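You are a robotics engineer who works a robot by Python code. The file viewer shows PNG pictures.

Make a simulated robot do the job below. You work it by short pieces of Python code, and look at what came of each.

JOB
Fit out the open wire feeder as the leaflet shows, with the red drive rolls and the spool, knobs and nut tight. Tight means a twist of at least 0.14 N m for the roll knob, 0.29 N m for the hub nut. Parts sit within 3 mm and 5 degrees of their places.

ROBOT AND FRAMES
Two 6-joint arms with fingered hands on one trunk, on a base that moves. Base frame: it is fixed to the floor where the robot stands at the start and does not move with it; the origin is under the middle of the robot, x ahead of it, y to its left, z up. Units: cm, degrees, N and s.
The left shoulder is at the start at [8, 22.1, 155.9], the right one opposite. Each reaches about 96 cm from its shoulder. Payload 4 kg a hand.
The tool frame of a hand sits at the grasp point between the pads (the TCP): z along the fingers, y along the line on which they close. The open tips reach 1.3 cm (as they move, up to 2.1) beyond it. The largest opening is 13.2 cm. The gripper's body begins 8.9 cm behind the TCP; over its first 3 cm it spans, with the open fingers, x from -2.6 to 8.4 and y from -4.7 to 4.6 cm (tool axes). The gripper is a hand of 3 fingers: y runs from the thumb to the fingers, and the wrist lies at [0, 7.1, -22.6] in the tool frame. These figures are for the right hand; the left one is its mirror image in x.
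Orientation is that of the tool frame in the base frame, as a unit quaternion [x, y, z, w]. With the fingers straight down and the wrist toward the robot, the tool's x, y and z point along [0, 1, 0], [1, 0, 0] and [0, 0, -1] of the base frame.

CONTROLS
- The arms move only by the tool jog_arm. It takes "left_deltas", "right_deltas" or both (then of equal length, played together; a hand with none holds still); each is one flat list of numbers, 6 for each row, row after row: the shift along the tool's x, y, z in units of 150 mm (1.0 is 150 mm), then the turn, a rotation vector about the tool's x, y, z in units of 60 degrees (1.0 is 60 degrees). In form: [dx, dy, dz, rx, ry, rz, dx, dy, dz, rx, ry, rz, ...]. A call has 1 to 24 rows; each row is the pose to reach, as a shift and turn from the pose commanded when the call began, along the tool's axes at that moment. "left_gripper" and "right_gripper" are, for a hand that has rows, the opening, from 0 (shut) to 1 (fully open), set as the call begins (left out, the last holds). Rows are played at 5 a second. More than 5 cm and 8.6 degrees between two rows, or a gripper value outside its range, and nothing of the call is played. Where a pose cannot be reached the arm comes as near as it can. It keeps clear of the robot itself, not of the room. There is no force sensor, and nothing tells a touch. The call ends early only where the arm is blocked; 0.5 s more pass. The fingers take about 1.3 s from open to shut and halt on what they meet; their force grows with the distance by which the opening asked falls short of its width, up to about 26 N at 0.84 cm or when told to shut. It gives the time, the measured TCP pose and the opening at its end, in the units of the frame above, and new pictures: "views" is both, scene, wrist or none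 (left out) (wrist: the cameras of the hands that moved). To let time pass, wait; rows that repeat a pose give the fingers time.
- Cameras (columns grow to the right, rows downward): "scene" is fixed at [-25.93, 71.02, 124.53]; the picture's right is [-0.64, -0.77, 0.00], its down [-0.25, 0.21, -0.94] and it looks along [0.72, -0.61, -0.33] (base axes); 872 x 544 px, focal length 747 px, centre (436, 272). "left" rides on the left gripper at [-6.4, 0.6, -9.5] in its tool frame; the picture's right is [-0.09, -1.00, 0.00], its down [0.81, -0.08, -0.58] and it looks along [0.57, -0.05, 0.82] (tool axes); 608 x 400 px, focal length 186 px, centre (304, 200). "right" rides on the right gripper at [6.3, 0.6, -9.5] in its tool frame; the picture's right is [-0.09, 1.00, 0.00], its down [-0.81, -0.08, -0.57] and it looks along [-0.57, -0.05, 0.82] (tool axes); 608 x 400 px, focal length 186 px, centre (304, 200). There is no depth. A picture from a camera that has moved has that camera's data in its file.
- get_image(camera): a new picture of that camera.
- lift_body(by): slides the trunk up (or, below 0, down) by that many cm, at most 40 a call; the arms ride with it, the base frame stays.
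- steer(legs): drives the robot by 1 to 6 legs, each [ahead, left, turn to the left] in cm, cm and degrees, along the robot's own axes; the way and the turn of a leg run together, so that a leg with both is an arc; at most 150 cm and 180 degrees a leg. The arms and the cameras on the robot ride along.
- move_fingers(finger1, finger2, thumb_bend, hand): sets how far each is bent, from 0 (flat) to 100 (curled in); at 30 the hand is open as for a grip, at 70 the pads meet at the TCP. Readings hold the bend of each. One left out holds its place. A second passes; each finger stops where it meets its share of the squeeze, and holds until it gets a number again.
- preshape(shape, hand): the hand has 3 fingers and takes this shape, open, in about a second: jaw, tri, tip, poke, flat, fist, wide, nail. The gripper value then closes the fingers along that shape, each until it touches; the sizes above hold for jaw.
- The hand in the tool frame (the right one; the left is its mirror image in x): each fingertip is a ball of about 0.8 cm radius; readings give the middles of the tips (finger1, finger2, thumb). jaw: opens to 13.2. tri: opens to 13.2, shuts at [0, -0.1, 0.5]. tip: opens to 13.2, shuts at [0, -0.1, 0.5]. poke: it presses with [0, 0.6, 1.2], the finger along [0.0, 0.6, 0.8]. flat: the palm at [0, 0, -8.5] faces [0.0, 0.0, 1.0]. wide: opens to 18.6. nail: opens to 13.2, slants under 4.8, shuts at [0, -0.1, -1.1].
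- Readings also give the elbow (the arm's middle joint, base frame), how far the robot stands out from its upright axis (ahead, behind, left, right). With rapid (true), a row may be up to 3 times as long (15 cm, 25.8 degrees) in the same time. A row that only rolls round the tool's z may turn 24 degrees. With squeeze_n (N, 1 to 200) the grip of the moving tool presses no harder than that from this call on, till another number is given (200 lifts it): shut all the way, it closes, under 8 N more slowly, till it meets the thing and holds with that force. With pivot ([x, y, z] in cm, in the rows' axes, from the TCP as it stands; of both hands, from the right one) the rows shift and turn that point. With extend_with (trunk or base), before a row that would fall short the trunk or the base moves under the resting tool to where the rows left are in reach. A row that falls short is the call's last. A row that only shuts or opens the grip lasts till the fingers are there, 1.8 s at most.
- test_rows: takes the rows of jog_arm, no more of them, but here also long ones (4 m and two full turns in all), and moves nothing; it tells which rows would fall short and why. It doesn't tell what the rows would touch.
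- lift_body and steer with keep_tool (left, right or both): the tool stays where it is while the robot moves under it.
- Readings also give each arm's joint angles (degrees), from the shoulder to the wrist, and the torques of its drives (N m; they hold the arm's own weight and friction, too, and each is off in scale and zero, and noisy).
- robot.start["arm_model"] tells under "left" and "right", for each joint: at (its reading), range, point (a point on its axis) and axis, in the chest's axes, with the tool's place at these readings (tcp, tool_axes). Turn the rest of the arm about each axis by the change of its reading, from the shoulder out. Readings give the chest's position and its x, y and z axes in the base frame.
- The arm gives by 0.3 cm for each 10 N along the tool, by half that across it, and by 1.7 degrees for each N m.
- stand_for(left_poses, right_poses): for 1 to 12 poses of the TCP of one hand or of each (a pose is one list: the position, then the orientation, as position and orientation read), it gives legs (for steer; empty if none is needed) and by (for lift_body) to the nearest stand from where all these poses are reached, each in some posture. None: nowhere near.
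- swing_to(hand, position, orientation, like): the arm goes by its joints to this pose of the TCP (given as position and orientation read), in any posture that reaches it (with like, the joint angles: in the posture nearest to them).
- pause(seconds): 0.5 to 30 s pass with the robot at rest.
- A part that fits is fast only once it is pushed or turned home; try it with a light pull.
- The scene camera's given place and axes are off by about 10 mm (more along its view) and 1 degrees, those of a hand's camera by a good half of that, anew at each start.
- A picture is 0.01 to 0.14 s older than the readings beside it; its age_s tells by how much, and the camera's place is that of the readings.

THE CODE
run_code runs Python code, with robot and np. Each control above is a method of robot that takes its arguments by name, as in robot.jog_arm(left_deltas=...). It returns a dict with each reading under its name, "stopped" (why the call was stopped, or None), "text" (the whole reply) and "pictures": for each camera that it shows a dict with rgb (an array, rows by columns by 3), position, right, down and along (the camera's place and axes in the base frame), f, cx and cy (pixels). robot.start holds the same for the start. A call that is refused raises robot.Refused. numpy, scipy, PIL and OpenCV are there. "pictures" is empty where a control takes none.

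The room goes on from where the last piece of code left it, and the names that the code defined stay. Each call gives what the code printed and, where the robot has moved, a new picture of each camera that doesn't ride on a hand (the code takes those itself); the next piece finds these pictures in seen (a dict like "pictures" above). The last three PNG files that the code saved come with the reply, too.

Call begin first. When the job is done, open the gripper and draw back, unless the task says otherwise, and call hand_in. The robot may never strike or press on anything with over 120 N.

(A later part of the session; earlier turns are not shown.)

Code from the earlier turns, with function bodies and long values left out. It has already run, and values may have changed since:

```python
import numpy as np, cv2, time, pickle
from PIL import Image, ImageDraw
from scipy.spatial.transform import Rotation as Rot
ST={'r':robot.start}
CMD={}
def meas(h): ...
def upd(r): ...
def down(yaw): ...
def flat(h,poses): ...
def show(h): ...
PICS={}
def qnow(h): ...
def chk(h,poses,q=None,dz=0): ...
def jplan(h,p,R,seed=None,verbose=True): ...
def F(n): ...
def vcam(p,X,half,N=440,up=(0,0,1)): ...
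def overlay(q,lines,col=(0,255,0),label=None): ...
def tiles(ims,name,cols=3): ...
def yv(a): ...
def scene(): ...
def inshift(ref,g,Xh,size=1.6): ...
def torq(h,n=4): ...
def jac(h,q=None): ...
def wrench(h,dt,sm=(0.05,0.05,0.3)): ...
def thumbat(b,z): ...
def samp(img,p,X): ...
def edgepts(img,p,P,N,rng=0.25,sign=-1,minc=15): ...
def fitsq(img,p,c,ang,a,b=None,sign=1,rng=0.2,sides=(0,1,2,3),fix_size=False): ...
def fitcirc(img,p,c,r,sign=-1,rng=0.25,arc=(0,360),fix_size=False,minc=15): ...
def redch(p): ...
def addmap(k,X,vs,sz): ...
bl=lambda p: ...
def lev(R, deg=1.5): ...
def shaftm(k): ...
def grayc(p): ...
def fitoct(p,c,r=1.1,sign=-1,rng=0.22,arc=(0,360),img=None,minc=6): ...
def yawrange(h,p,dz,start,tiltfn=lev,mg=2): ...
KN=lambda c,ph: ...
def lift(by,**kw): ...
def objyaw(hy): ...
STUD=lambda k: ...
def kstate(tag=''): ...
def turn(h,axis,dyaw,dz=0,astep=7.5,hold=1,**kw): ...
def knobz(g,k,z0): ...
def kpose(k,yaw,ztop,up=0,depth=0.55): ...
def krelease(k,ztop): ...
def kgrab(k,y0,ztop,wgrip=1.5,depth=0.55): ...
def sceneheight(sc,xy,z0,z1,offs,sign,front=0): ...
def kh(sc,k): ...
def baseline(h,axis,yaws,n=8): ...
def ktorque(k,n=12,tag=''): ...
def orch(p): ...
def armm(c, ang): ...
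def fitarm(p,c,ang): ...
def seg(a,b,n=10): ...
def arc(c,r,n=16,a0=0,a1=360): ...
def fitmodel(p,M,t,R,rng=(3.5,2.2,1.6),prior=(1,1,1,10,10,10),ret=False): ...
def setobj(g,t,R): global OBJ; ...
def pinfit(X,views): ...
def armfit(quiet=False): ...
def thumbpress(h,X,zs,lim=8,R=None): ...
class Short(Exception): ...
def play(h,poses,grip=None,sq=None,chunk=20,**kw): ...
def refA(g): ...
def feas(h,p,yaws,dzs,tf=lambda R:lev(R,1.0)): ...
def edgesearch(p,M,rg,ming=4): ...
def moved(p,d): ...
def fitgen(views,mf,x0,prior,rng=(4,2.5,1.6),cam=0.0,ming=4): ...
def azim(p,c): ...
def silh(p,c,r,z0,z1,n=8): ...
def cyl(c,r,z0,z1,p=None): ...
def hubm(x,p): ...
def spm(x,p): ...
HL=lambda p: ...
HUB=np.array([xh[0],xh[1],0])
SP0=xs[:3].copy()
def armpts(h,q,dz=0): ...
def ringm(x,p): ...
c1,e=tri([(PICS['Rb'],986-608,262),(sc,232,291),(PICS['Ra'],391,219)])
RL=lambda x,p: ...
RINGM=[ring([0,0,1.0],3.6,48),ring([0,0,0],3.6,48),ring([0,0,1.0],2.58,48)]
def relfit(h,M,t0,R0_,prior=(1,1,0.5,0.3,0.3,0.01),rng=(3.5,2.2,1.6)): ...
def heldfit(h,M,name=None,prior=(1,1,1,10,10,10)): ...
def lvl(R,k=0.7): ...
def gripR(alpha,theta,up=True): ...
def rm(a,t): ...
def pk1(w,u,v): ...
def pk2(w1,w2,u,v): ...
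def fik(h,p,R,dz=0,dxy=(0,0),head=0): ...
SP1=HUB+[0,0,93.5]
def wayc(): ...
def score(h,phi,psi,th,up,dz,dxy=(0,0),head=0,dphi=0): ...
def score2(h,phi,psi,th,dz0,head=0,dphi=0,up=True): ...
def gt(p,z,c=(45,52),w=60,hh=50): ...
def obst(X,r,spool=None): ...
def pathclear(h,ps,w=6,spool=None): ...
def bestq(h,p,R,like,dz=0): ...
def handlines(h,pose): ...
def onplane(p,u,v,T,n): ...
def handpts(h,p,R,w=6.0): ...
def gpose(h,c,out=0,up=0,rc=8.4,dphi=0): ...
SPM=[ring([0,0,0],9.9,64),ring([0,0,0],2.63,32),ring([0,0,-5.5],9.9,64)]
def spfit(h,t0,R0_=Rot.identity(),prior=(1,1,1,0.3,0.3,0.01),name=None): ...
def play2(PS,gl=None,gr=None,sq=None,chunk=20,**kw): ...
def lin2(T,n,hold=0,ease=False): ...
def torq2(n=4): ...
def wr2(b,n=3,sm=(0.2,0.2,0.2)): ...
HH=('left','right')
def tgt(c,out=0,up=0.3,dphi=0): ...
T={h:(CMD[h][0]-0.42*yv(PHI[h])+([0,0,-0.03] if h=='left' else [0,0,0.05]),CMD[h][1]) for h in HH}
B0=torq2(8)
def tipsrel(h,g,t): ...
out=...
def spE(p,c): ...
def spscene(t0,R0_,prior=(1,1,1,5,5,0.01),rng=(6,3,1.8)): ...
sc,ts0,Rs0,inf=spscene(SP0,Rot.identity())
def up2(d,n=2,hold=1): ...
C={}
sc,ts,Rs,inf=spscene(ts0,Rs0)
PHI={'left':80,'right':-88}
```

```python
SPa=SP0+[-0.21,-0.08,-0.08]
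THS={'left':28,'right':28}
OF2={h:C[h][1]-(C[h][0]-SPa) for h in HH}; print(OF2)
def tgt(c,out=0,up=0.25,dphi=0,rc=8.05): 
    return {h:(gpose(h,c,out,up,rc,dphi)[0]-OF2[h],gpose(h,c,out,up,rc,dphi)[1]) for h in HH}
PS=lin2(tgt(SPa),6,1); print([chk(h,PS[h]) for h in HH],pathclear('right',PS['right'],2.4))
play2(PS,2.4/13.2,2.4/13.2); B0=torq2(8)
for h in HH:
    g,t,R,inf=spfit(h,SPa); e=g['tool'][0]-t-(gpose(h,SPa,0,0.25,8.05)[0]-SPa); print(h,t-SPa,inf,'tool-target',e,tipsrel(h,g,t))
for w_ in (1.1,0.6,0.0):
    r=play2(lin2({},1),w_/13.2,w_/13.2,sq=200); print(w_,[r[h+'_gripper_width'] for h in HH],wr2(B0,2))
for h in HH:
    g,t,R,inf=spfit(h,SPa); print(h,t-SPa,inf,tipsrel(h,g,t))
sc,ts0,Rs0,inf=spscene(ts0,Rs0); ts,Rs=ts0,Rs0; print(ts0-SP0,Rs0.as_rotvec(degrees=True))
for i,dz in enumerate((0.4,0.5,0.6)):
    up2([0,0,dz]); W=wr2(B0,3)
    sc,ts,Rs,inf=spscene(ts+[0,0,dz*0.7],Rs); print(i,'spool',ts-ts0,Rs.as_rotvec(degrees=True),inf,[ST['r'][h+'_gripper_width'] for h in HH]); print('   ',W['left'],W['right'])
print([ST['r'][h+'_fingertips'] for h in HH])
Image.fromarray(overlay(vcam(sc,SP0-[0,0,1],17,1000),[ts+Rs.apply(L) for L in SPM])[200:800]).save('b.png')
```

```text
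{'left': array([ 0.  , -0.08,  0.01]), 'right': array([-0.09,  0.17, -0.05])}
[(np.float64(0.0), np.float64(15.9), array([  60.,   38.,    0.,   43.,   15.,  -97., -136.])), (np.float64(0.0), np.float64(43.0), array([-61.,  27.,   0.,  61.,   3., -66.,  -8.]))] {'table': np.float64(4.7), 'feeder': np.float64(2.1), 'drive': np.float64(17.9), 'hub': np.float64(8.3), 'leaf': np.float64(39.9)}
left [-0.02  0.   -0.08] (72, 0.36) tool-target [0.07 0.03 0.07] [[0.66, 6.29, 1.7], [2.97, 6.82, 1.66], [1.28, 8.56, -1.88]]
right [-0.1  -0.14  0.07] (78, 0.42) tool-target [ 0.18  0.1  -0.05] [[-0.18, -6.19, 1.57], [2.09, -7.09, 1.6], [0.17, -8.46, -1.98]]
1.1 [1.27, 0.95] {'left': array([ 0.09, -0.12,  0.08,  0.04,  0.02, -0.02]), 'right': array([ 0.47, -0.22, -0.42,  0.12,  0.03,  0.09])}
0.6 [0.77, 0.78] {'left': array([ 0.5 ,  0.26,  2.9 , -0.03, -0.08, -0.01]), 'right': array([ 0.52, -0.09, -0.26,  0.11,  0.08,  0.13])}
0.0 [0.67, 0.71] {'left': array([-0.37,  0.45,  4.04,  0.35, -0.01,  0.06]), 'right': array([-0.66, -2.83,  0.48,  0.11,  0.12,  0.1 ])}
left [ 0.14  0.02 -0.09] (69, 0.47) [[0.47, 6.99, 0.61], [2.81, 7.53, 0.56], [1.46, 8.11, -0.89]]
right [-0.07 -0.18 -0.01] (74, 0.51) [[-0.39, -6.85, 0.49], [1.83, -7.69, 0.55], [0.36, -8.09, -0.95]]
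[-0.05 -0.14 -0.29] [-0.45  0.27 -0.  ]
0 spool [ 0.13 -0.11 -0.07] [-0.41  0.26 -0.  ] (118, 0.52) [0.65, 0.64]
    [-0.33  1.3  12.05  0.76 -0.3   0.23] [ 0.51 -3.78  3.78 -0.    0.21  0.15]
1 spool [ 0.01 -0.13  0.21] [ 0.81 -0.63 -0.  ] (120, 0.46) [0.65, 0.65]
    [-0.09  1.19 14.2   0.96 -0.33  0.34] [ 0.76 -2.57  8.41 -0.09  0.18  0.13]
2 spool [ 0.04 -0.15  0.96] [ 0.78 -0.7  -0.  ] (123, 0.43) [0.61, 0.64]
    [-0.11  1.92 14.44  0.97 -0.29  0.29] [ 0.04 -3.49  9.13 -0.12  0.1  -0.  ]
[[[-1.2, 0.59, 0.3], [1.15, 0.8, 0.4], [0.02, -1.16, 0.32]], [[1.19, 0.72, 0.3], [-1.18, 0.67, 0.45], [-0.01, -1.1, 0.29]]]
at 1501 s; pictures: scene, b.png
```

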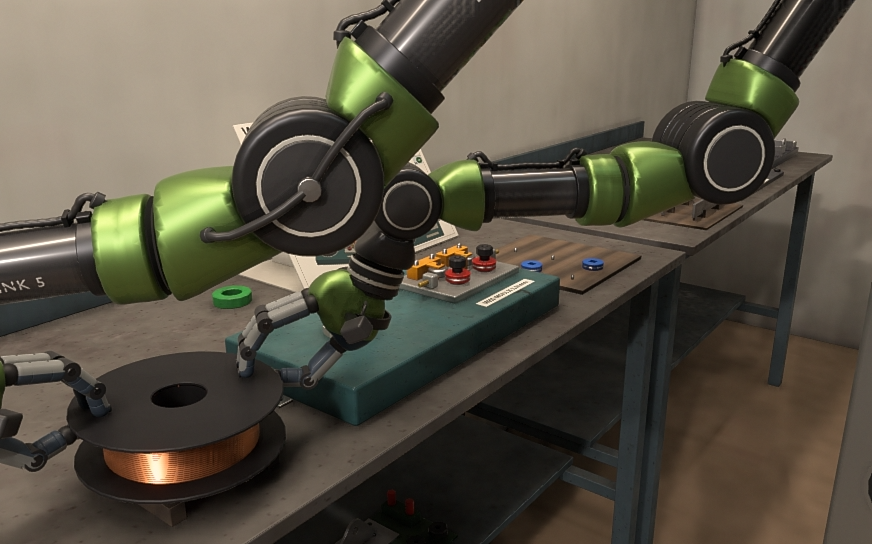

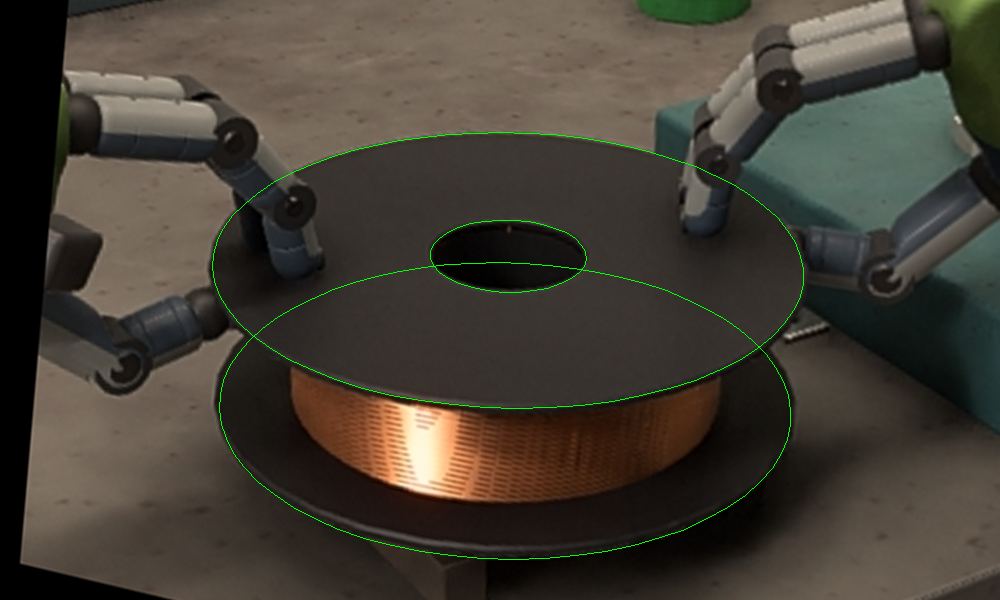

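```python
def lift2(by):
    r=upd(robot.lift_body(by=by))
    for h in HH: CMD[h]=(CMD[h][0]+[0,0,by],CMD[h][1])
    print(r['chest position'],[meas(h)[0]-CMD[h][0] for h in HH]); return r
def rigid2(c,d,rv,n,hold=1,ease=True):
    u=np.arange(1,n+1)/n
    if ease: u=(1-np.cos(np.pi*u))/2
    PS={}
    for h in HH:
        p0,R_=CMD[h]; L=[]
        for s in u:
            Q=Rot.from_rotvec(np.radians(rv)*s); L.append((c+Q.apply(p0-c)+np.array(d)*s,Q*R_))
        PS[h]=L+[L[-1]]*hold
    return PS
def sphand(quiet=False,prior=(1,1,1,3,3,0.01)):
    out={}
    for h in HH:
        T,Rt=meas(h); t0=T+Rt.apply(SOB[h][0]); R_=Rt*SOB[h][1]
        g,t,R,inf=spfit(h,t0,R_,prior=prior); T,Rt=g['tool']; SOB[h]=(Rt.inv().apply(t-T),Rt.inv()*R); out[h]=(g,t,R)
        n=R.apply([0,0,1])
        if not quiet: print('  ',h,'spool',t,'tilt',np.degrees([-n[1],n[0]]),'in hand',SOB[h][0],inf,'n',g['n'],'w',ST['r'][h+'_gripper_width'])
    return out
SOB={}
for h in HH:
    T,Rt=meas(h); SOB[h]=(Rt.inv().apply(SPa+[0.05,0,1.1]-T),Rt.inv()*Rot.from_rotvec([1.2,-1,0],degrees=True))
o=sphand()
lift2(3); o=sphand(); print(wr2(B0,2))
lift2(9); o=sphand(); print(wr2(B0,2))
c=(o['left'][1]+o['right'][1])/2
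PS=rigid2(c,HUB+[0,0,c[2]]-c,[0,0,-8],24,0)
print(c,[chk(h,PS[h][::3]+PS[h][-1:]) for h in HH],[pathclear(h,PS[h],0.6) for h in HH])
print(robot.test_rows(left_deltas=flat('left',PS['left']),right_deltas=flat('right',PS['right']))['text'])
```

```text
left spool [40.48 49.24 90.44] tilt [ 0.89 -1.08] in hand [-3.34  3.03  6.74] (73, 0.43) n 0 w 0.61
   right spool [40.4  49.21 90.49] tilt [ 1.39 -1.14] in hand [3.44 3.44 6.44] (68, 0.33) n 0 w 0.64
[0.41, 0.59, 145.69] [array([-0.01, -0.24, -0.2 ]), array([-0.08,  0.18, -0.73])]
   left spool [40.36 49.18 93.41] tilt [ 0.98 -1.16] in hand [-3.34  3.02  6.75] (72, 0.4) n 0 w 0.59
   right spool [40.24 49.19 93.44] tilt [ 1.41 -0.95] in hand [3.44 3.45 6.4 ] (69, 0.31) n 0 w 0.64
{'left': array([-0.94,  0.1 , 15.84,  1.46, -0.4 ,  0.52]), 'right': array([-1.24, -5.91, 10.15,  0.07, -0.05,  0.02])}
[0.31, 0.74, 154.82] [array([ 0.05, -0.1 , -0.18]), array([ 0.  ,  0.05, -0.58])]
   left spool [ 40.38  49.24 102.37] tilt [ 0.25 -1.11] in hand [-3.38  2.95  6.74] (63, 0.43) n 0 w 0.59
   right spool [ 40.37  49.12 102.53] tilt [ 1.39 -1.1 ] in hand [3.43 3.45 6.42] (70, 0.32) n 0 w 0.63
{'left': array([-0.67,  0.68, 15.76,  1.4 , -0.3 ,  0.47]), 'right': array([-0.34, -5.99,  9.97, -0.  ,  0.15,  0.09])}
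[ 40.38  49.18 102.45] [(np.float64(0.0), np.float64(8.7), array([  30.,   17.,    0.,   79.,   20., -105., -111.])), (np.float64(0.0), np.float64(34.6), array([-34.,   2.,   0.,  98.,  10., -80., -26.]))] [{'table': np.float64(18.6), 'feeder': np.float64(13.7), 'drive': np.float64(21.7), 'hub': np.float64(8.1), 'leaf': np.float64(32.6)}, {'table': np.float64(18.7), 'feeder': np.float64(13.7), 'drive': np.float64(8.9), 'hub': np.float64(5.9), 'leaf': np.float64(32.5)}]
every row is in reach
left fingertips at the last pose, as now bent (base frame): [[51.0, 30.2, 103.5], [53.4, 30.4, 103.6], [52.1, 31.2, 102.0]]
right fingertips at the last pose, as now bent (base frame): [[48.3, 16.5, 103.3], [50.3, 15.3, 103.3], [48.8, 15.1, 101.8]]
at 1506 s; pictures: scene
```

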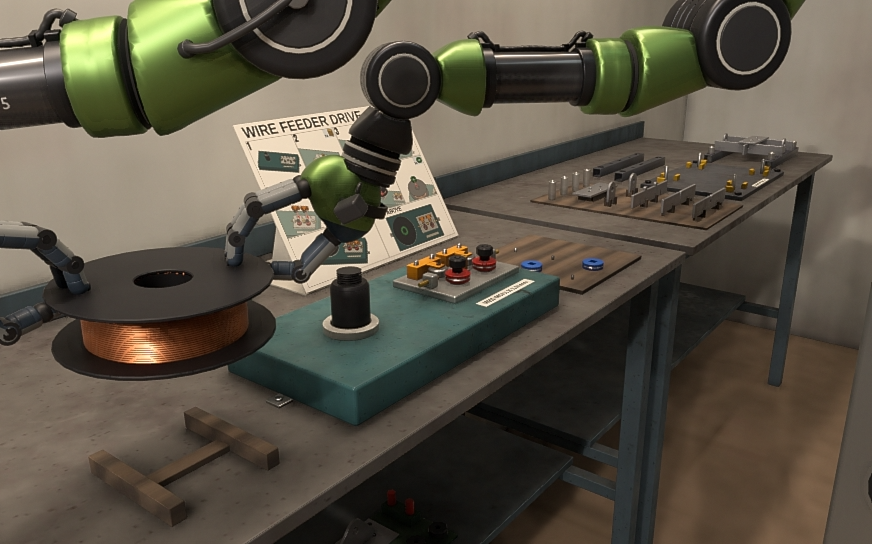

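```python
S0={h:SOB[h][0].copy() for h in HH}
D=HUB+[0,0,c[2]]-c
for k in range(3):
    PS=rigid2(c+D*k/3,D/3,[0,0,-8/3],12,1); play2(PS); o=sphand()
    sl=max(np.linalg.norm(SOB[h][0]-S0[h]) for h in HH); print(k,'slip',round(sl,2),[meas(h)[0]-CMD[h][0] for h in HH])
    if sl>0.5: break
sc=scene(); c1=(o['left'][1]+o['right'][1])/2
tiles([overlay(o[h][0],[o[h][1]+o[h][2].apply(L) for L in SPM]+HL(o[h][0])) for h in HH],'a.png',2)
Image.fromarray(overlay(vcam(sc,HUB+[0,0,96],15,1000),[c1+o['right'][2].apply(L) for L in SPM])[100:900]).save('b.png')
```

```text
left spool [ 43.42  40.68 102.45] tilt [ 0.39 -1.79] in hand [-3.38  2.98  6.72] (66, 0.41) n 0 w 0.61
   right spool [ 43.42  40.5  102.51] tilt [ 1.57 -1.22] in hand [3.37 3.37 6.35] (73, 0.58) n 0 w 0.63
0 slip 0.12 [array([ 0.08, -0.07, -0.05]), array([ 0.05,  0.14, -0.5 ])]
   left spool [ 46.6   32.13 102.57] tilt [-0.04 -1.13] in hand [-3.39  2.98  6.7 ] (62, 0.23) n 0 w 0.62
   right spool [ 46.5   31.98 102.73] tilt [ 1.43 -0.96] in hand [3.34 3.3  6.35] (73, 0.53) n 0 w 0.6
1 slip 0.18 [array([ 0.12, -0.  , -0.07]), array([ 0.04,  0.27, -0.39])]
   left spool [ 49.58  23.36 102.59] tilt [ 0.25 -1.42] in hand [-3.39  3.06  6.66] (60, 0.25) n 0 w 0.62
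   right spool [ 49.58  23.2  102.67] tilt [ 1.37 -1.08] in hand [3.38 3.35 6.38] (72, 0.61) n 1 w 0.59
2 slip 0.14 [array([ 0.09, -0.16, -0.02]), array([ 0.11,  0.17, -0.36])]
Traceback (most recent call last):
  File "code159", line 7, in <module>
    sc=scene(); c1=(o['left'][1]+o['right'][1])/2
  File "code51", line 11, in scene
    for k in ('position','right','down','along'): p[k]=S0[k]
                                                       ~~^^^
KeyError: 'position'
at 1515 s; pictures: scene
```

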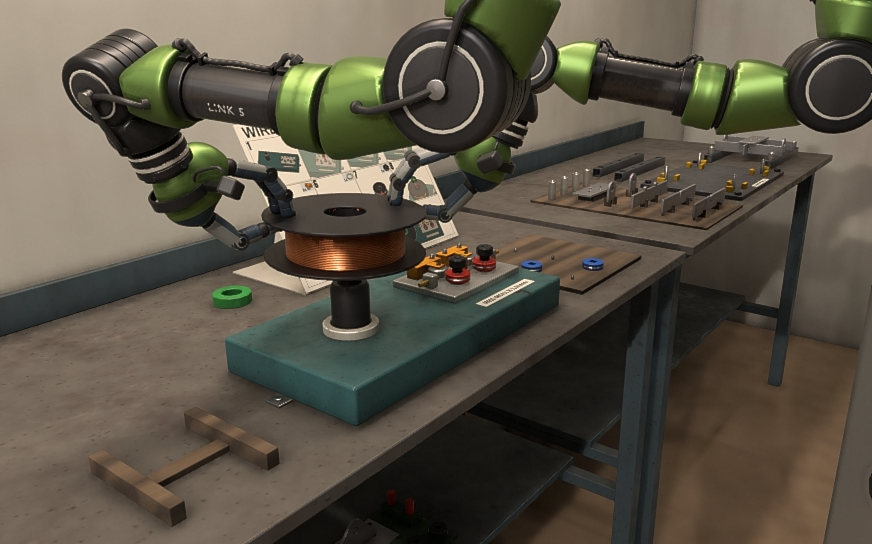

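```python
SOB0=S0; S0=PICS['sc6']['raw']
sc=scene(); print(sc['position'],PICS['sc6']['position'],sc['along'],PICS['sc6']['along'])
c1=(o['left'][1]+o['right'][1])/2
sc,ts,Rs,inf=spscene(c1,o['right'][2]); print('scene spool',ts-HUB,Rs.as_rotvec(degrees=True),inf)
def hubfit(g):
    def m(x,p):
        cc=np.array([x[0],x[1],0]); a,D=azim(p,cc)
        return np.vstack([arc(cc+[0,0,88+x[2]],3.6,20,a-110,a+110),arc(cc+[0,0,87+x[2]],3.6,12,a-60,a+60),silh(p,cc,2.47,88.4,90.5,5)])
    x,inf,_=fitgen([g],m,[HUB[0],HUB[1],0],[0.3,0.3,0.05]); return x-HUB,inf
for h in HH: print(h,'hub seen at',hubfit(o[h][0]))
print('scene hub',hubfit(sc))
tiles([overlay(o[h][0],[o[h][1]+o[h][2].apply(L) for L in SPM]+[HUB+[0,0,87]+L for L in RINGM]) for h in HH],'a.png',2)
Image.fromarray(overlay(vcam(sc,HUB+[0,0,96],15,1000),[c1+o['right'][2].apply(L) for L in SPM])[100:900]).save('b.png')
```

```text
[-25.59  71.33 126.03] [-25.59  71.33 126.03] [ 0.73 -0.6  -0.33] [ 0.73 -0.6  -0.33]
scene spool [  1.19  -0.51 102.27] [ 0.35 -0.5  -7.44] (123, 0.33)
left hub seen at (array([ 0.04,  0.29, -0.  ]), [(12, 0.64)])
right hub seen at (array([ 0.17, -0.04,  0.01]), [(16, 0.43)])
scene hub (array([ 0.01,  0.02, -0.01]), [(42, 0.22)])
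at 1515 s; pictures: a.png, b.png
```

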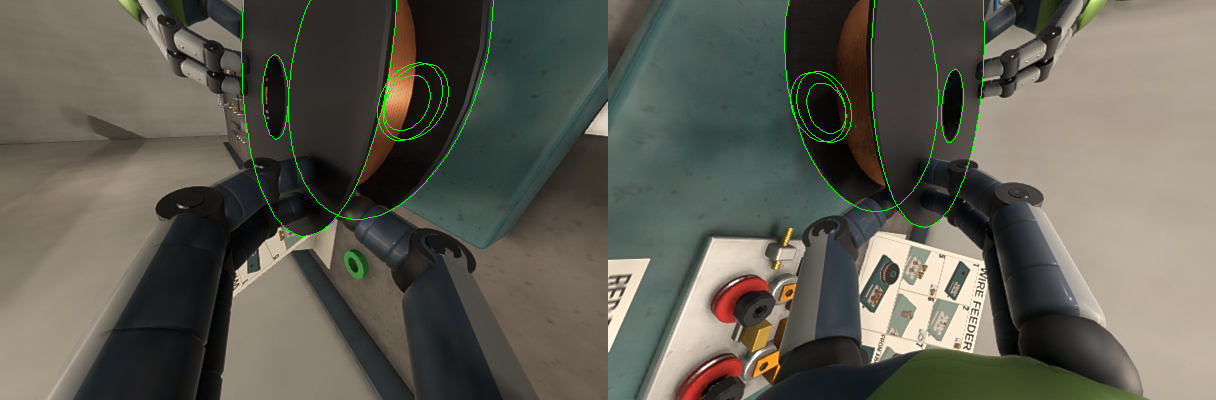

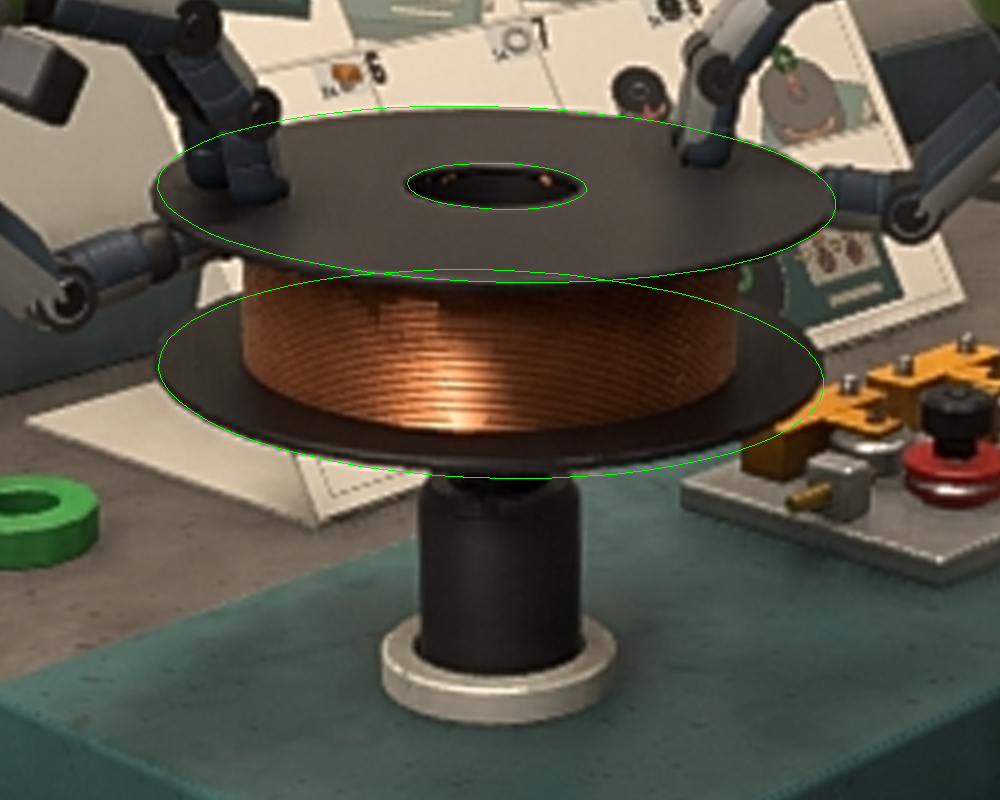

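```python
play2(rigid2(c1,[-0.10,-0.12,0],[-0.8,1.0,0],3,1)); o=sphand()
lift2(-2.0); o=sphand()
c1=(o['left'][1]+o['right'][1])/2
def spsc2(c,R):
    sc=scene(); a,D=azim(sc,c); M=np.vstack([arc([0,0,0],9.97,72),arc([0,0,0],2.63,30),arc([0,0,-5.5],9.97,24,a-60,a+60)])
    t,R,inf=fitmodel(sc,M,c,R,rng=(3,2,1.6),prior=(0.15,0.15,1,5,5,0.01)); n=R.apply([0,0,1])
    print('   scene lateral(left+) %.2f'%((t-HUB)@yv(a-90)),'z %.2f'%t[2],'tilt',np.degrees([-n[1],n[0]]),inf); return sc,t,R
sc,ts,Rs=spsc2(c1,Rot.identity())
B1=torq2(6)
for dz in (0.8,0.5,0.3,0.3,0.3):
    lift2(-dz); W=wr2(B1,2); F=W['left'][:3]+W['right'][:3]; print('sum F',F,W['left'][:3],W['right'][:3])
    if F[2]<-5: break
o=sphand(); c1=(o['left'][1]+o['right'][1])/2; sc,ts,Rs=spsc2(c1,Rs)
Image.fromarray(overlay(vcam(sc,HUB+[0,0,94],15,1000),[ts+Rs.apply(L) for L in SPM[:2]])[100:900]).save('b.png')
```

```text
left spool [ 49.57  23.27 102.64] tilt [-0.61 -0.22] in hand [-3.33  3.06  6.7 ] (64, 0.26) n 0 w 0.62
   right spool [ 49.41  23.08 102.6 ] tilt [ 0.67 -0.09] in hand [3.44 3.31 6.35] (72, 0.5) n 2 w 0.59
[0.66, 0.23, 152.89] [array([-0.01, -0.11,  0.2 ]), array([ 0.19,  0.04, -0.18])]
   left spool [ 49.58  23.16 100.69] tilt [-0.54 -0.08] in hand [-3.29  3.05  6.74] (61, 0.31) n 0 w 0.62
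   right spool [ 49.37  23.04 100.77] tilt [ 0.67 -0.06] in hand [3.48 3.31 6.28] (73, 0.63) n 2 w 0.59
   scene lateral(left+) -0.00 z 100.61 tilt [0.15 0.84] (125, 0.41)
[0.5, 0.29, 152.11] [array([ 0.01, -0.05,  0.11]), array([ 0.3 ,  0.06, -0.3 ])]
sum F [-0.48 -0.14  1.12] [ 0.9   0.82 -0.11] [-1.38 -0.96  1.23]
[0.68, 0.38, 151.53] [array([ 0.01, -0.19, -0.02]), array([ 0.18,  0.03, -0.32])]
sum F [-0.56  0.23  0.3 ] [ 0.65 -0.45 -0.32] [-1.21  0.68  0.62]
[0.67, 0.38, 151.53] [array([-0.05, -0.12,  0.09]), array([ 0.25,  0.14, -0.39])]
sum F [ 0.83  0.01 -0.2 ] [ 0.27 -0.38  0.13] [ 0.56  0.39 -0.33]
[0.54, 0.21, 151.04] [array([ 0.08, -0.11,  0.04]), array([ 0.12,  0.15, -0.18])]
sum F [-1.51 -1.25  1.28] [ 0.97 -0.16  0.22] [-2.48 -1.08  1.05]
[0.6, 0.33, 150.81] [array([ 0.05, -0.1 ,  0.15]), array([ 0.13, -0.03, -0.34])]
sum F [ 0.63  0.48 -0.94] [ 0.89  0.04 -0.46] [-0.26  0.44 -0.48]
   left spool [49.51 23.25 98.52] tilt [-0.42 -0.06] in hand [-3.35  3.07  6.68] (59, 0.28) n 0 w 0.62
   right spool [49.31 23.05 98.6 ] tilt [0.57 0.16] in hand [3.49 3.32 6.29] (72, 0.4) n 2 w 0.66
   scene lateral(left+) -0.06 z 98.42 tilt [0.07 1.17] (122, 0.36)
at 1529 s; pictures: scene, b.png
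```

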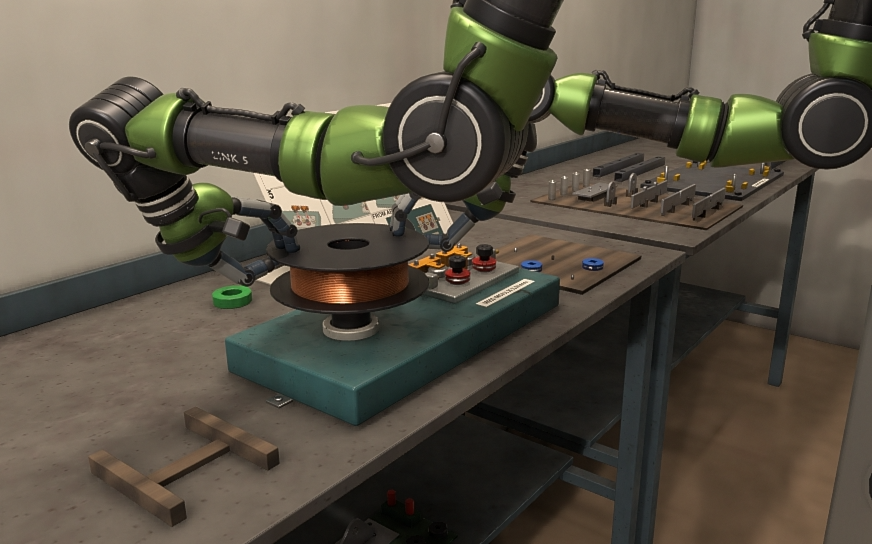

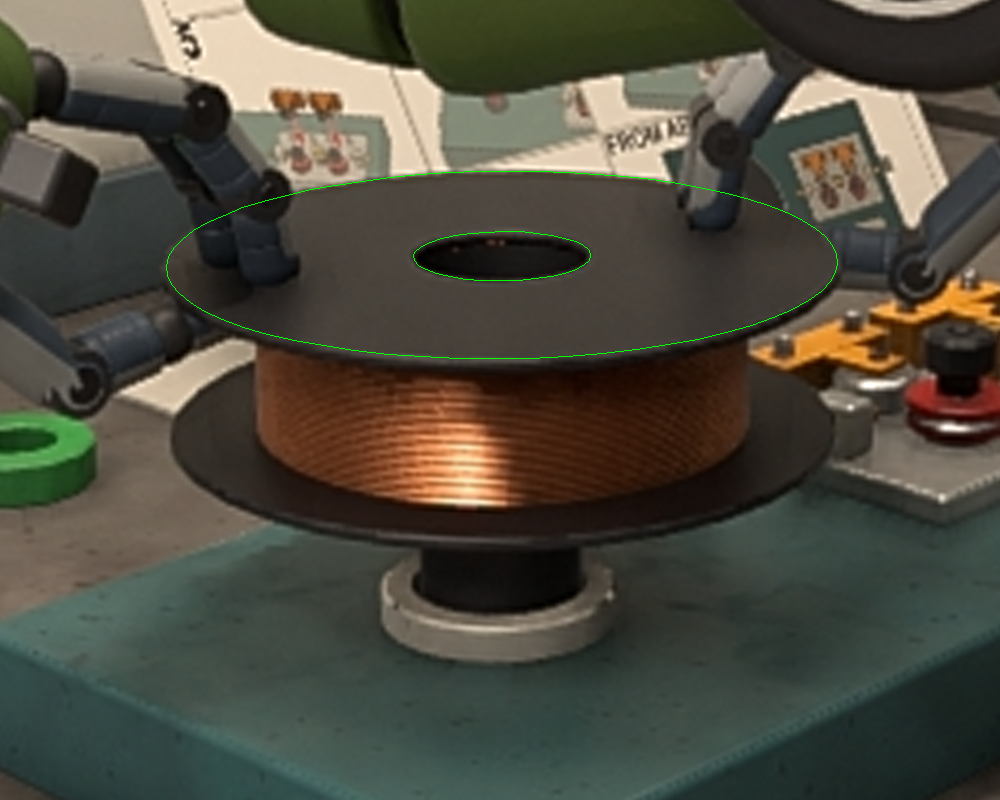

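```python
for dz in (0.4,0.6,0.8,0.8,0.8,0.6,0.4):
    lift2(-dz); W=wr2(B1,2); F=W['left'][:3]+W['right'][:3]; print('sum F',F,W['left'][:3],W['right'][:3])
    if F[2]<-6 or np.abs(F[:2]).max()>9: break
o=sphand(); c1=(o['left'][1]+o['right'][1])/2; sc,ts,Rs=spsc2(c1,Rs)
Image.fromarray(overlay(vcam(sc,HUB+[0,0,92],15,1000),[ts+Rs.apply(L) for L in SPM[:2]])[100:900]).save('b.png')
tiles([o[h][0]['rgb'] for h in HH],'a.png',2)
```

```text
[0.55, 0.28, 150.5] [array([ 0.07, -0.16,  0.12]), array([ 0.18, -0.01, -0.22])]
sum F [-2.4  -1.58  0.56] [-0.59 -0.73 -0.6 ] [-1.82 -0.85  1.16]
[0.66, 0.38, 149.7] [array([ 0.01, -0.27,  0.05]), array([ 0.18,  0.11, -0.24])]
sum F [-0.47 -0.9  -1.27] [ 0.18 -0.7  -1.18] [-0.65 -0.2  -0.09]
[0.59, 0.32, 149.09] [array([-0.02,  0.02,  0.14]), array([ 0.16,  0.19, -0.33])]
sum F [-0.84 -1.48 -0.42] [-0.35 -1.16 -0.69] [-0.49 -0.32  0.27]
[0.52, 0.17, 148.24] [array([ 0.04, -0.08,  0.09]), array([ 0.19,  0.11, -0.32])]
sum F [-1.23 -0.18  0.77] [ 0.15 -1.59 -0.19] [-1.37  1.41  0.96]
[0.6, 0.22, 147.44] [array([-0.08, -0.16,  0.06]), array([ 0.28,  0.11, -0.3 ])]
sum F [-2.47 -0.51 -0.64] [ 0.15 -0.69 -1.33] [-2.62  0.18  0.69]
[0.49, 0.41, 146.62] [array([-0.14, -0.13, -0.06]), array([ 0.19,  0.09, -0.29])]
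sum F [-0.58 -1.1  -0.83] [ 0.49 -0.49 -1.72] [-1.07 -0.61  0.89]
[0.59, 0.17, 146.27] [array([-0.1 , -0.09,  0.18]), array([ 0.09,  0.08, -0.37])]
sum F [-4.59 -1.84  0.23] [-0.38 -0.99 -0.82] [-4.2  -0.85  1.05]
   left spool [49.39 23.28 94.09] tilt [-0.28 -0.38] in hand [-3.32  3.07  6.66] (62, 0.31) n 0 w 0.62
   right spool [49.4  23.03 94.11] tilt [ 0.72 -0.34] in hand [3.5  3.35 6.31] (70, 0.48) n 1 w 0.65
   scene lateral(left+) -0.05 z 93.91 tilt [-0.13  0.55] (116, 0.4)
at 1542 s; pictures: scene, b.png, a.png
```

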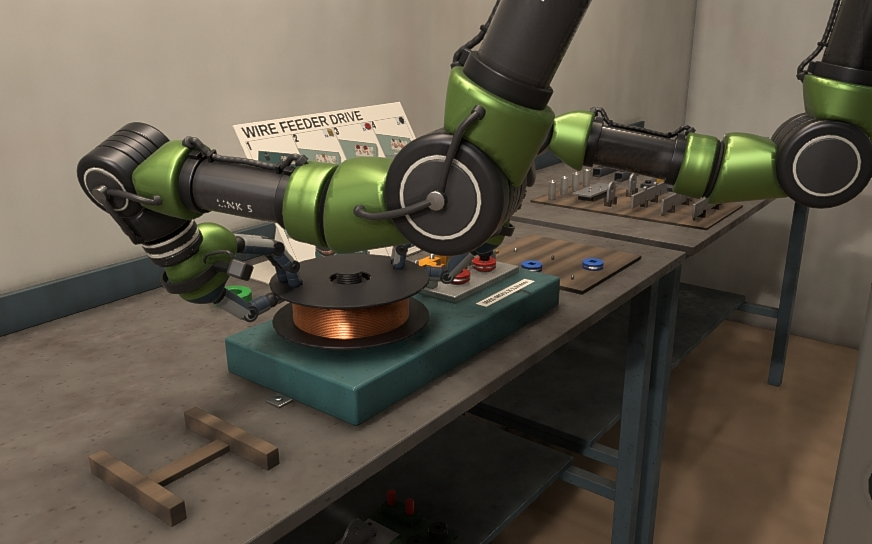

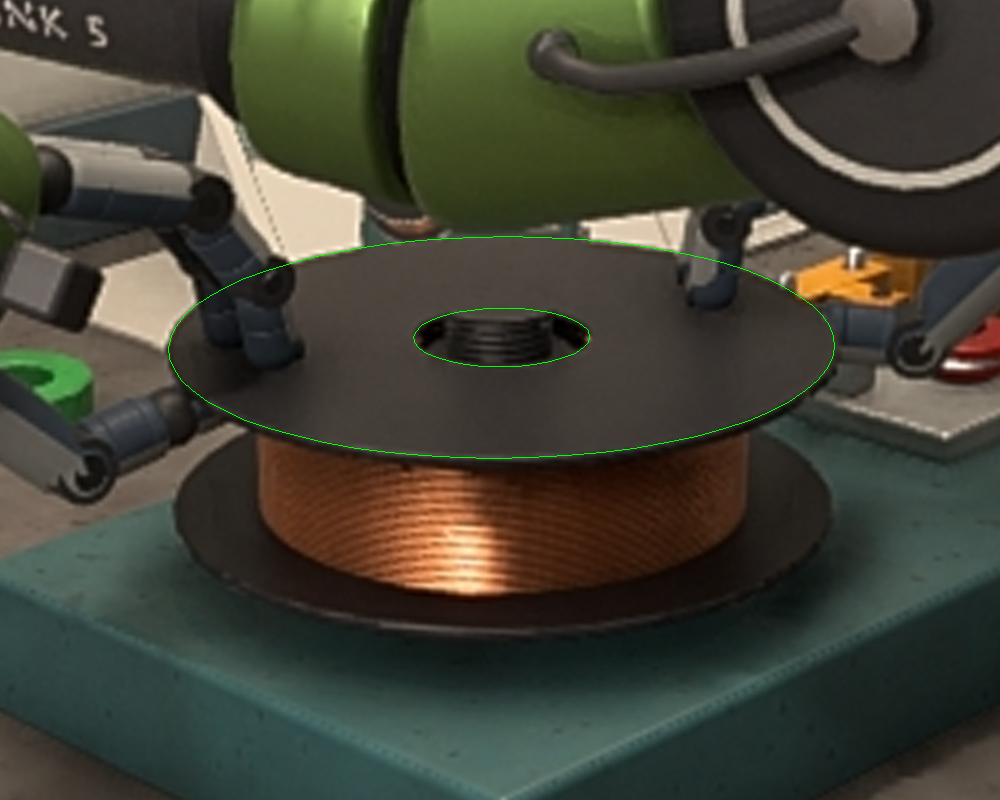

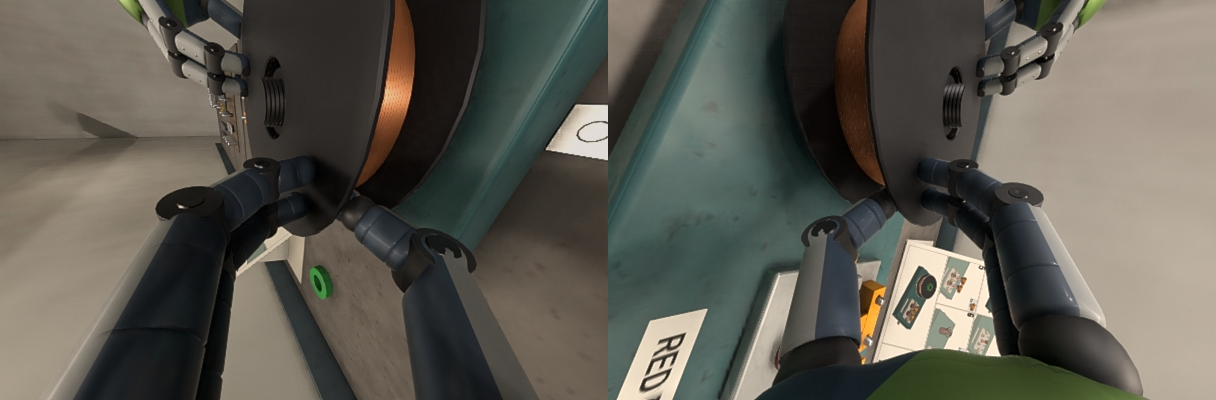

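```python
up2([0.07,0.03,-0.1])
for dz in (0.25,0.2,0.15,0.15,0.15,0.15,0.15):
    lift2(-dz); W=wr2(B1,2); F=W['left'][:3]+W['right'][:3]; print('sum F',F,W['left'][:3],W['right'][:3])
    if F[2]<-19: break
o=sphand()
if F[2]<-15:
    play2(lin2({},1),1.3/13.2,1.3/13.2); play2(lin2({},1),2.6/13.2,2.6/13.2); W=wr2(B1,2); print(W)
    o=sphand(); print([tipsrel(h,o[h][0],o[h][1]) for h in HH])
sc,ts,Rs=spsc2(HUB+[0,0,93.5],Rot.identity())
Image.fromarray(overlay(vcam(sc,HUB+[0,0,92],15,1000),[HUB+[0,0,93.5]+L for L in SPM])[100:900]).save('b.png')
```

```text
[0.69, 0.29, 145.96] [array([ 0.01, -0.16,  0.05]), array([ 0.14,  0.03, -0.35])]
sum F [-0.36 -0.56  0.93] [ 1.2   1.35 -0.01] [-1.57 -1.9   0.93]
[0.67, 0.29, 145.96] [array([-0.02, -0.1 ,  0.06]), array([ 0.12,  0.09, -0.18])]
sum F [-0.7   0.33 -4.07] [ 0.87  0.27 -2.03] [-1.57  0.05 -2.04]
[0.5, 0.2, 145.64] [array([-0.04, -0.08,  0.16]), array([ 0.1 ,  0.07, -0.07])]
sum F [ -0.51  -0.11 -12.41] [ 1.79  2.   -7.2 ] [-2.29 -2.11 -5.2 ]
[0.47, 0.19, 145.64] [array([-0.08, -0.03,  0.15]), array([ 0.24,  0.07, -0.04])]
sum F [ -1.47   0.46 -21.93] [  2.13   3.13 -12.12] [-3.6  -2.67 -9.81]
   left spool [49.48 23.28 93.5 ] tilt [-0.75 -0.33] in hand [-3.26  3.2   6.71] (66, 0.44) n 0 w 0.64
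   right spool [49.51 23.08 93.59] tilt [ 0.4  -0.31] in hand [3.5  3.39 6.35] (70, 0.37) n 1 w 0.74
{'left': array([  2.89,   1.02, -13.85,  -0.56,   0.61,  -0.5 ]), 'right': array([-1.55, -0.33, -8.47,  0.19, -0.14,  0.06])}
   left spool [49.56 23.3  93.58] tilt [-0.69 -0.26] in hand [-3.37  3.41  6.55] (63, 0.37) n 0 w 2.53
   right spool [49.53 23.02 93.72] tilt [ 0.41 -0.36] in hand [3.48 3.64 6.12] (70, 0.33) n 1 w 2.72
[[[1.58, 6.14, 1.6], [3.92, 6.49, 1.48], [2.53, 8.33, -2.24]], [[-0.83, -6.07, 1.37], [1.28, -7.25, 1.38], [-0.9, -8.53, -2.4]]]
   scene lateral(left+) -0.07 z 93.41 tilt [-0.39  0.6 ] (122, 0.36)
at 1554 s; pictures: scene, b.png
```

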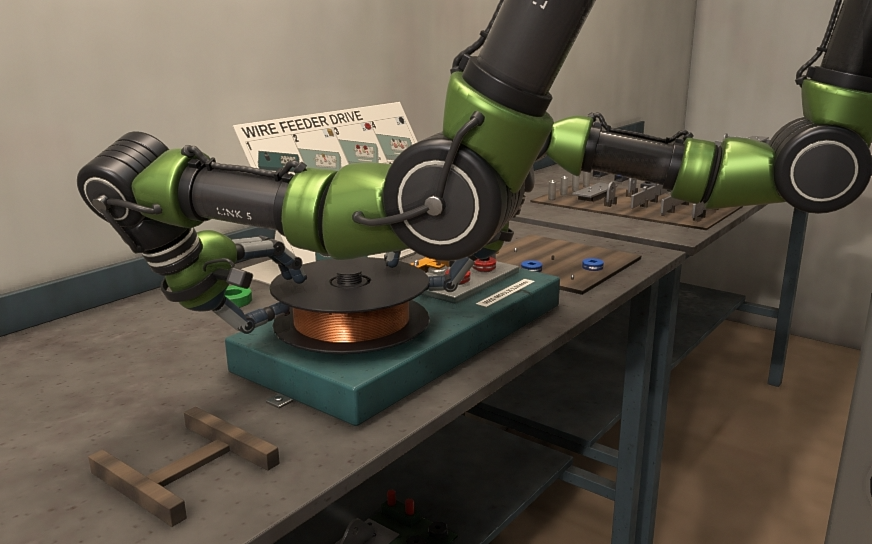

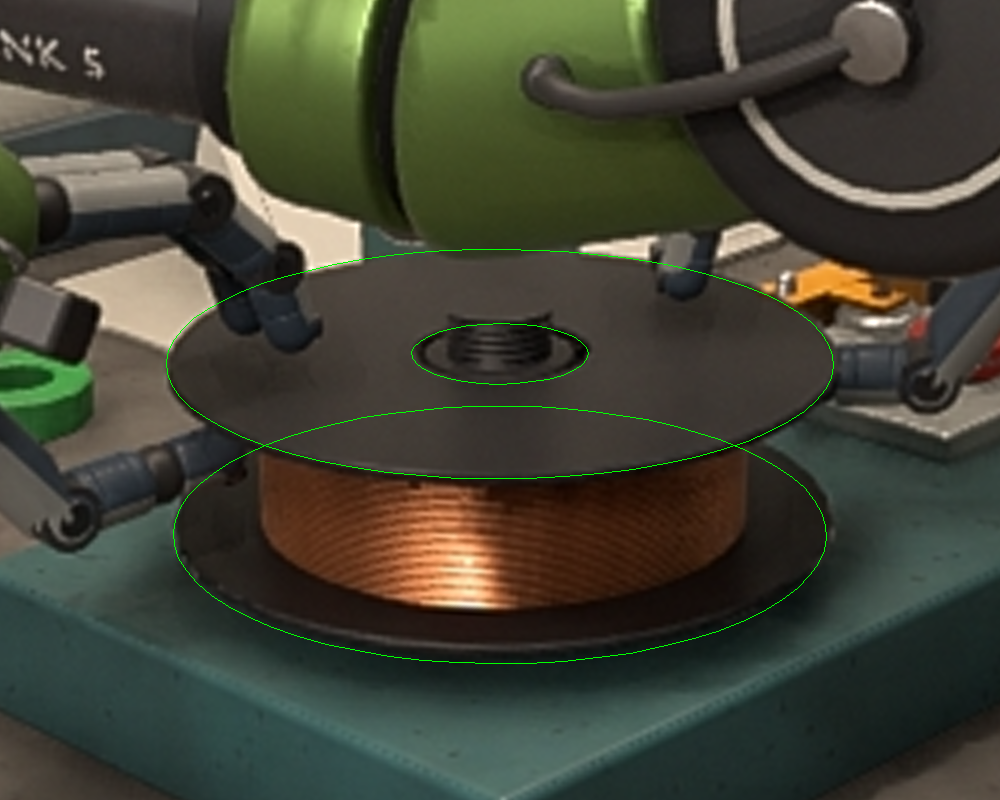

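```python
T={}
for h in HH:
    z=CMD[h][1].apply([0,0,1]); a=np.r_[z[:2],0]/np.linalg.norm(z[:2]); T[h]=(CMD[h][0]-3.6*a+[0,0,0.6],CMD[h][1])
PS=lin2(T,6,1); print([chk(h,PS[h]) for h in HH],pathclear('right',PS['right'],2.7)); play2(PS)
o=sphand(); TR=[tipsrel(h,o[h][0],HUB+[0,0,93.5]) for h in HH]; print(TR,[np.hypot(*t[2][:2]) for t in TR])
if min(np.hypot(*t[2][:2]) for t in TR)>11.3:
    lift2(4); lift2(8)
sc,ts,Rs=spsc2(HUB+[0,0,93.5],Rot.identity())
Image.fromarray(overlay(vcam(sc,HUB+[0,0,92],15,1000),[])[100:900]).save('b.png')
```

```text
[(np.float64(0.0), np.float64(9.7), array([  35.,   21.,    0.,   73.,   20., -105., -115.])), (np.float64(0.0), np.float64(31.3), array([-32.,  -2.,   0., 104.,  10., -84., -27.]))] {'table': np.float64(8.9), 'feeder': np.float64(3.9), 'drive': np.float64(0.9), 'hub': np.float64(3.6), 'leaf': np.float64(28.4)}
   left spool [49.6  26.15 94.16] tilt [-1.82  2.62] in hand [-3.01  3.7   7.09] (42, 0.44) n 0 w 2.53
   right spool [47.54 19.73 94.32] tilt [0.47 0.5 ] in hand [3.49 3.68 5.73] (44, 0.25) n 2 w 2.72
[[[1.23, 9.65, 2.23], [3.58, 10.01, 2.11], [2.18, 11.84, -1.62]], [[-2.64, -9.28, 1.96], [-0.53, -10.46, 1.97], [-2.71, -11.74, -1.8]]] [np.float64(12.03901989366244), np.float64(12.048721923922056)]
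[0.33, 0.13, 149.2] [array([-0.04, -0.03, -0.17]), array([ 0.25,  0.14, -0.39])]
[0.26, 0.1, 157.41] [array([ 0.14,  0.  , -0.13]), array([ 0.32,  0.09, -0.47])]
   scene lateral(left+) -0.07 z 93.43 tilt [-0.41  0.62] (120, 0.28)
at 1558 s; pictures: scene, b.png
```

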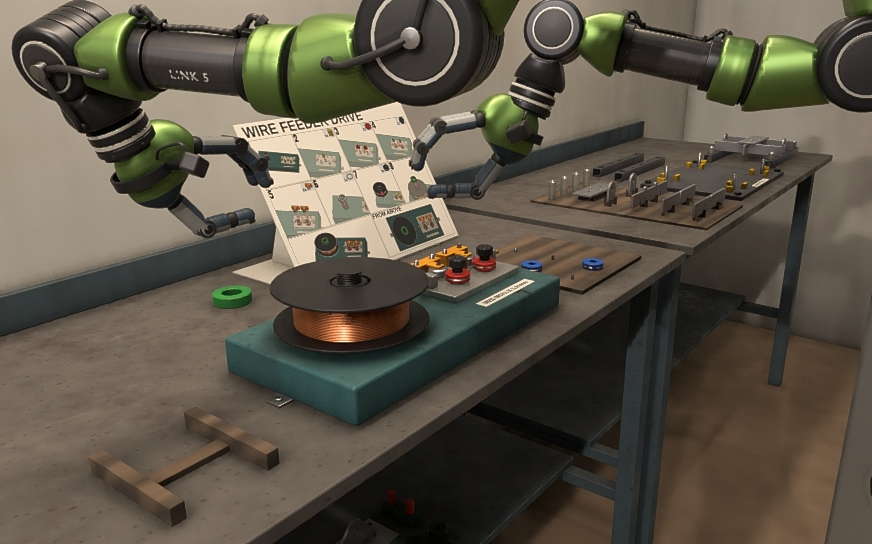

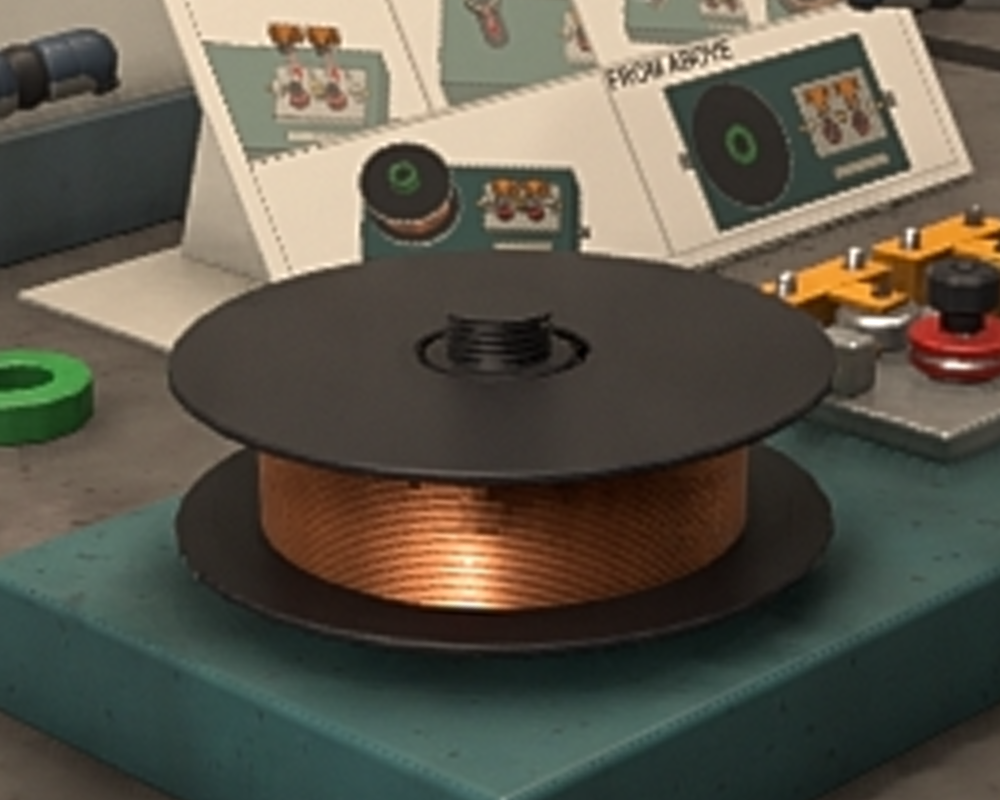

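```python
def yawset(h,p,dz,mg=3):
    out={}
    for y in range(-180,180,5):
        S=[o for o in fik(h,p,lev(down(y),1.0),dz) if o[0]>mg and o[1][5]<0 and o[1][3]>12]
        if S: out[y]=S[0][1]
    ys=sorted(out); runs=[]
    for y in ys:
        if runs and y-runs[-1][1]==5 and abs(out[y][6]-out[y-5][6])<30: runs[-1][1]=y
        else: runs.append([y,y])
    return runs
for h in HH:
    for dz in (-8,-4,0,1): print(h,dz,yawset(h,HUB+[0,0,95.2],dz),yawset(h,HUB+[0,0,96.6],dz))
for h,p,y in (('right',[62,-30,125],-152),('left',[62,34,125],155)):
    like=[13.7,29,0,105,26,-101,151]; s=bestq(h,p,down(y),like)
    ps=jplan(h,p,down(y),s[1]); pc=pathclear(h,ps,6,SP1); print(pc)
    if min(pc.values())>4: play(h,ps,grip=7.6/13.2 if h=='left' else 1.0); show(h)
```

```text
left -8 [[-165, -85], [85, 170]] [[-165, -85], [90, 170]]
left -4 [[-170, -75], [75, 170]] [[-170, -75], [80, 170]]
left 0 [[-170, -65], [65, 170]] [[-170, -65], [70, 170]]
left 1 [[-170, -60], [60, 170]] [[-170, -65], [65, 170]]
right -8 [[-180, -145], [-120, -20], [110, 175]] [[-180, -145], [-120, -10], [105, 175]]
right -4 [[-180, -145], [-125, -40], [130, 175]] [[-180, -145], [-120, -30], [125, 175]]
right 0 [[-180, -140], [-125, -60], [155, 175]] [[-180, -140], [-125, -50], [145, 175]]
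right 1 [[-180, -140], [-125, -65], [160, 175]] [[-180, -140], [-125, -55], [150, 175]]
right q1 [  13.   30.    0.  104.   26. -100.  151.] rows 31
[[47.0, 12.0, 106.0], [55.0, 7.0, 109.0], [61.0, 1.0, 112.0], [64.0, -6.0, 114.0], [66.0, -13.0, 116.0], [66.0, -19.0, 117.0], [65.0, -24.0, 119.0], [63.0, -28.0, 122.0], [62.0, -30.0, 125.0]]
{'table': np.float64(20.5), 'feeder': np.float64(15.5), 'drive': np.float64(10.6), 'hub': np.float64(12.8), 'spool': np.float64(9.6), 'leaf': np.float64(28.6)}
right t 1565.6 pos [ 62.32 -29.99 124.56] yaw -152.0 err [ 0.32  0.01 -0.44] rot [ 0.35 -0.08 -0.01] w 13.11 q [13.3, 29.1, 0.0, 104.3, 25.8, -99.8, 150.9]
left q1 [  17.   31.    0.  102.   26. -100.  150.] rows 40
[[52.0, 35.0, 106.0], [59.0, 36.0, 109.0], [65.0, 38.0, 111.0], [68.0, 42.0, 114.0], [69.0, 45.0, 116.0], [68.0, 46.0, 119.0], [66.0, 44.0, 120.0], [63.0, 40.0, 122.0], [62.0, 34.0, 125.0]]
{'table': np.float64(20.0), 'feeder': np.float64(15.0), 'drive': np.float64(26.3), 'hub': np.float64(12.4), 'spool': np.float64(9.1), 'leaf': np.float64(29.3)}
left t 1575.2 pos [ 62.05  33.95 125.06] yaw 154.8 err [ 0.05 -0.05  0.06] rot [-0.16  0.04 -0.16] w 7.58 q [17.4, 30.1, 0.0, 103.6, 26.4, -100.6, 150.2]
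at 1575 s; pictures: scene
```

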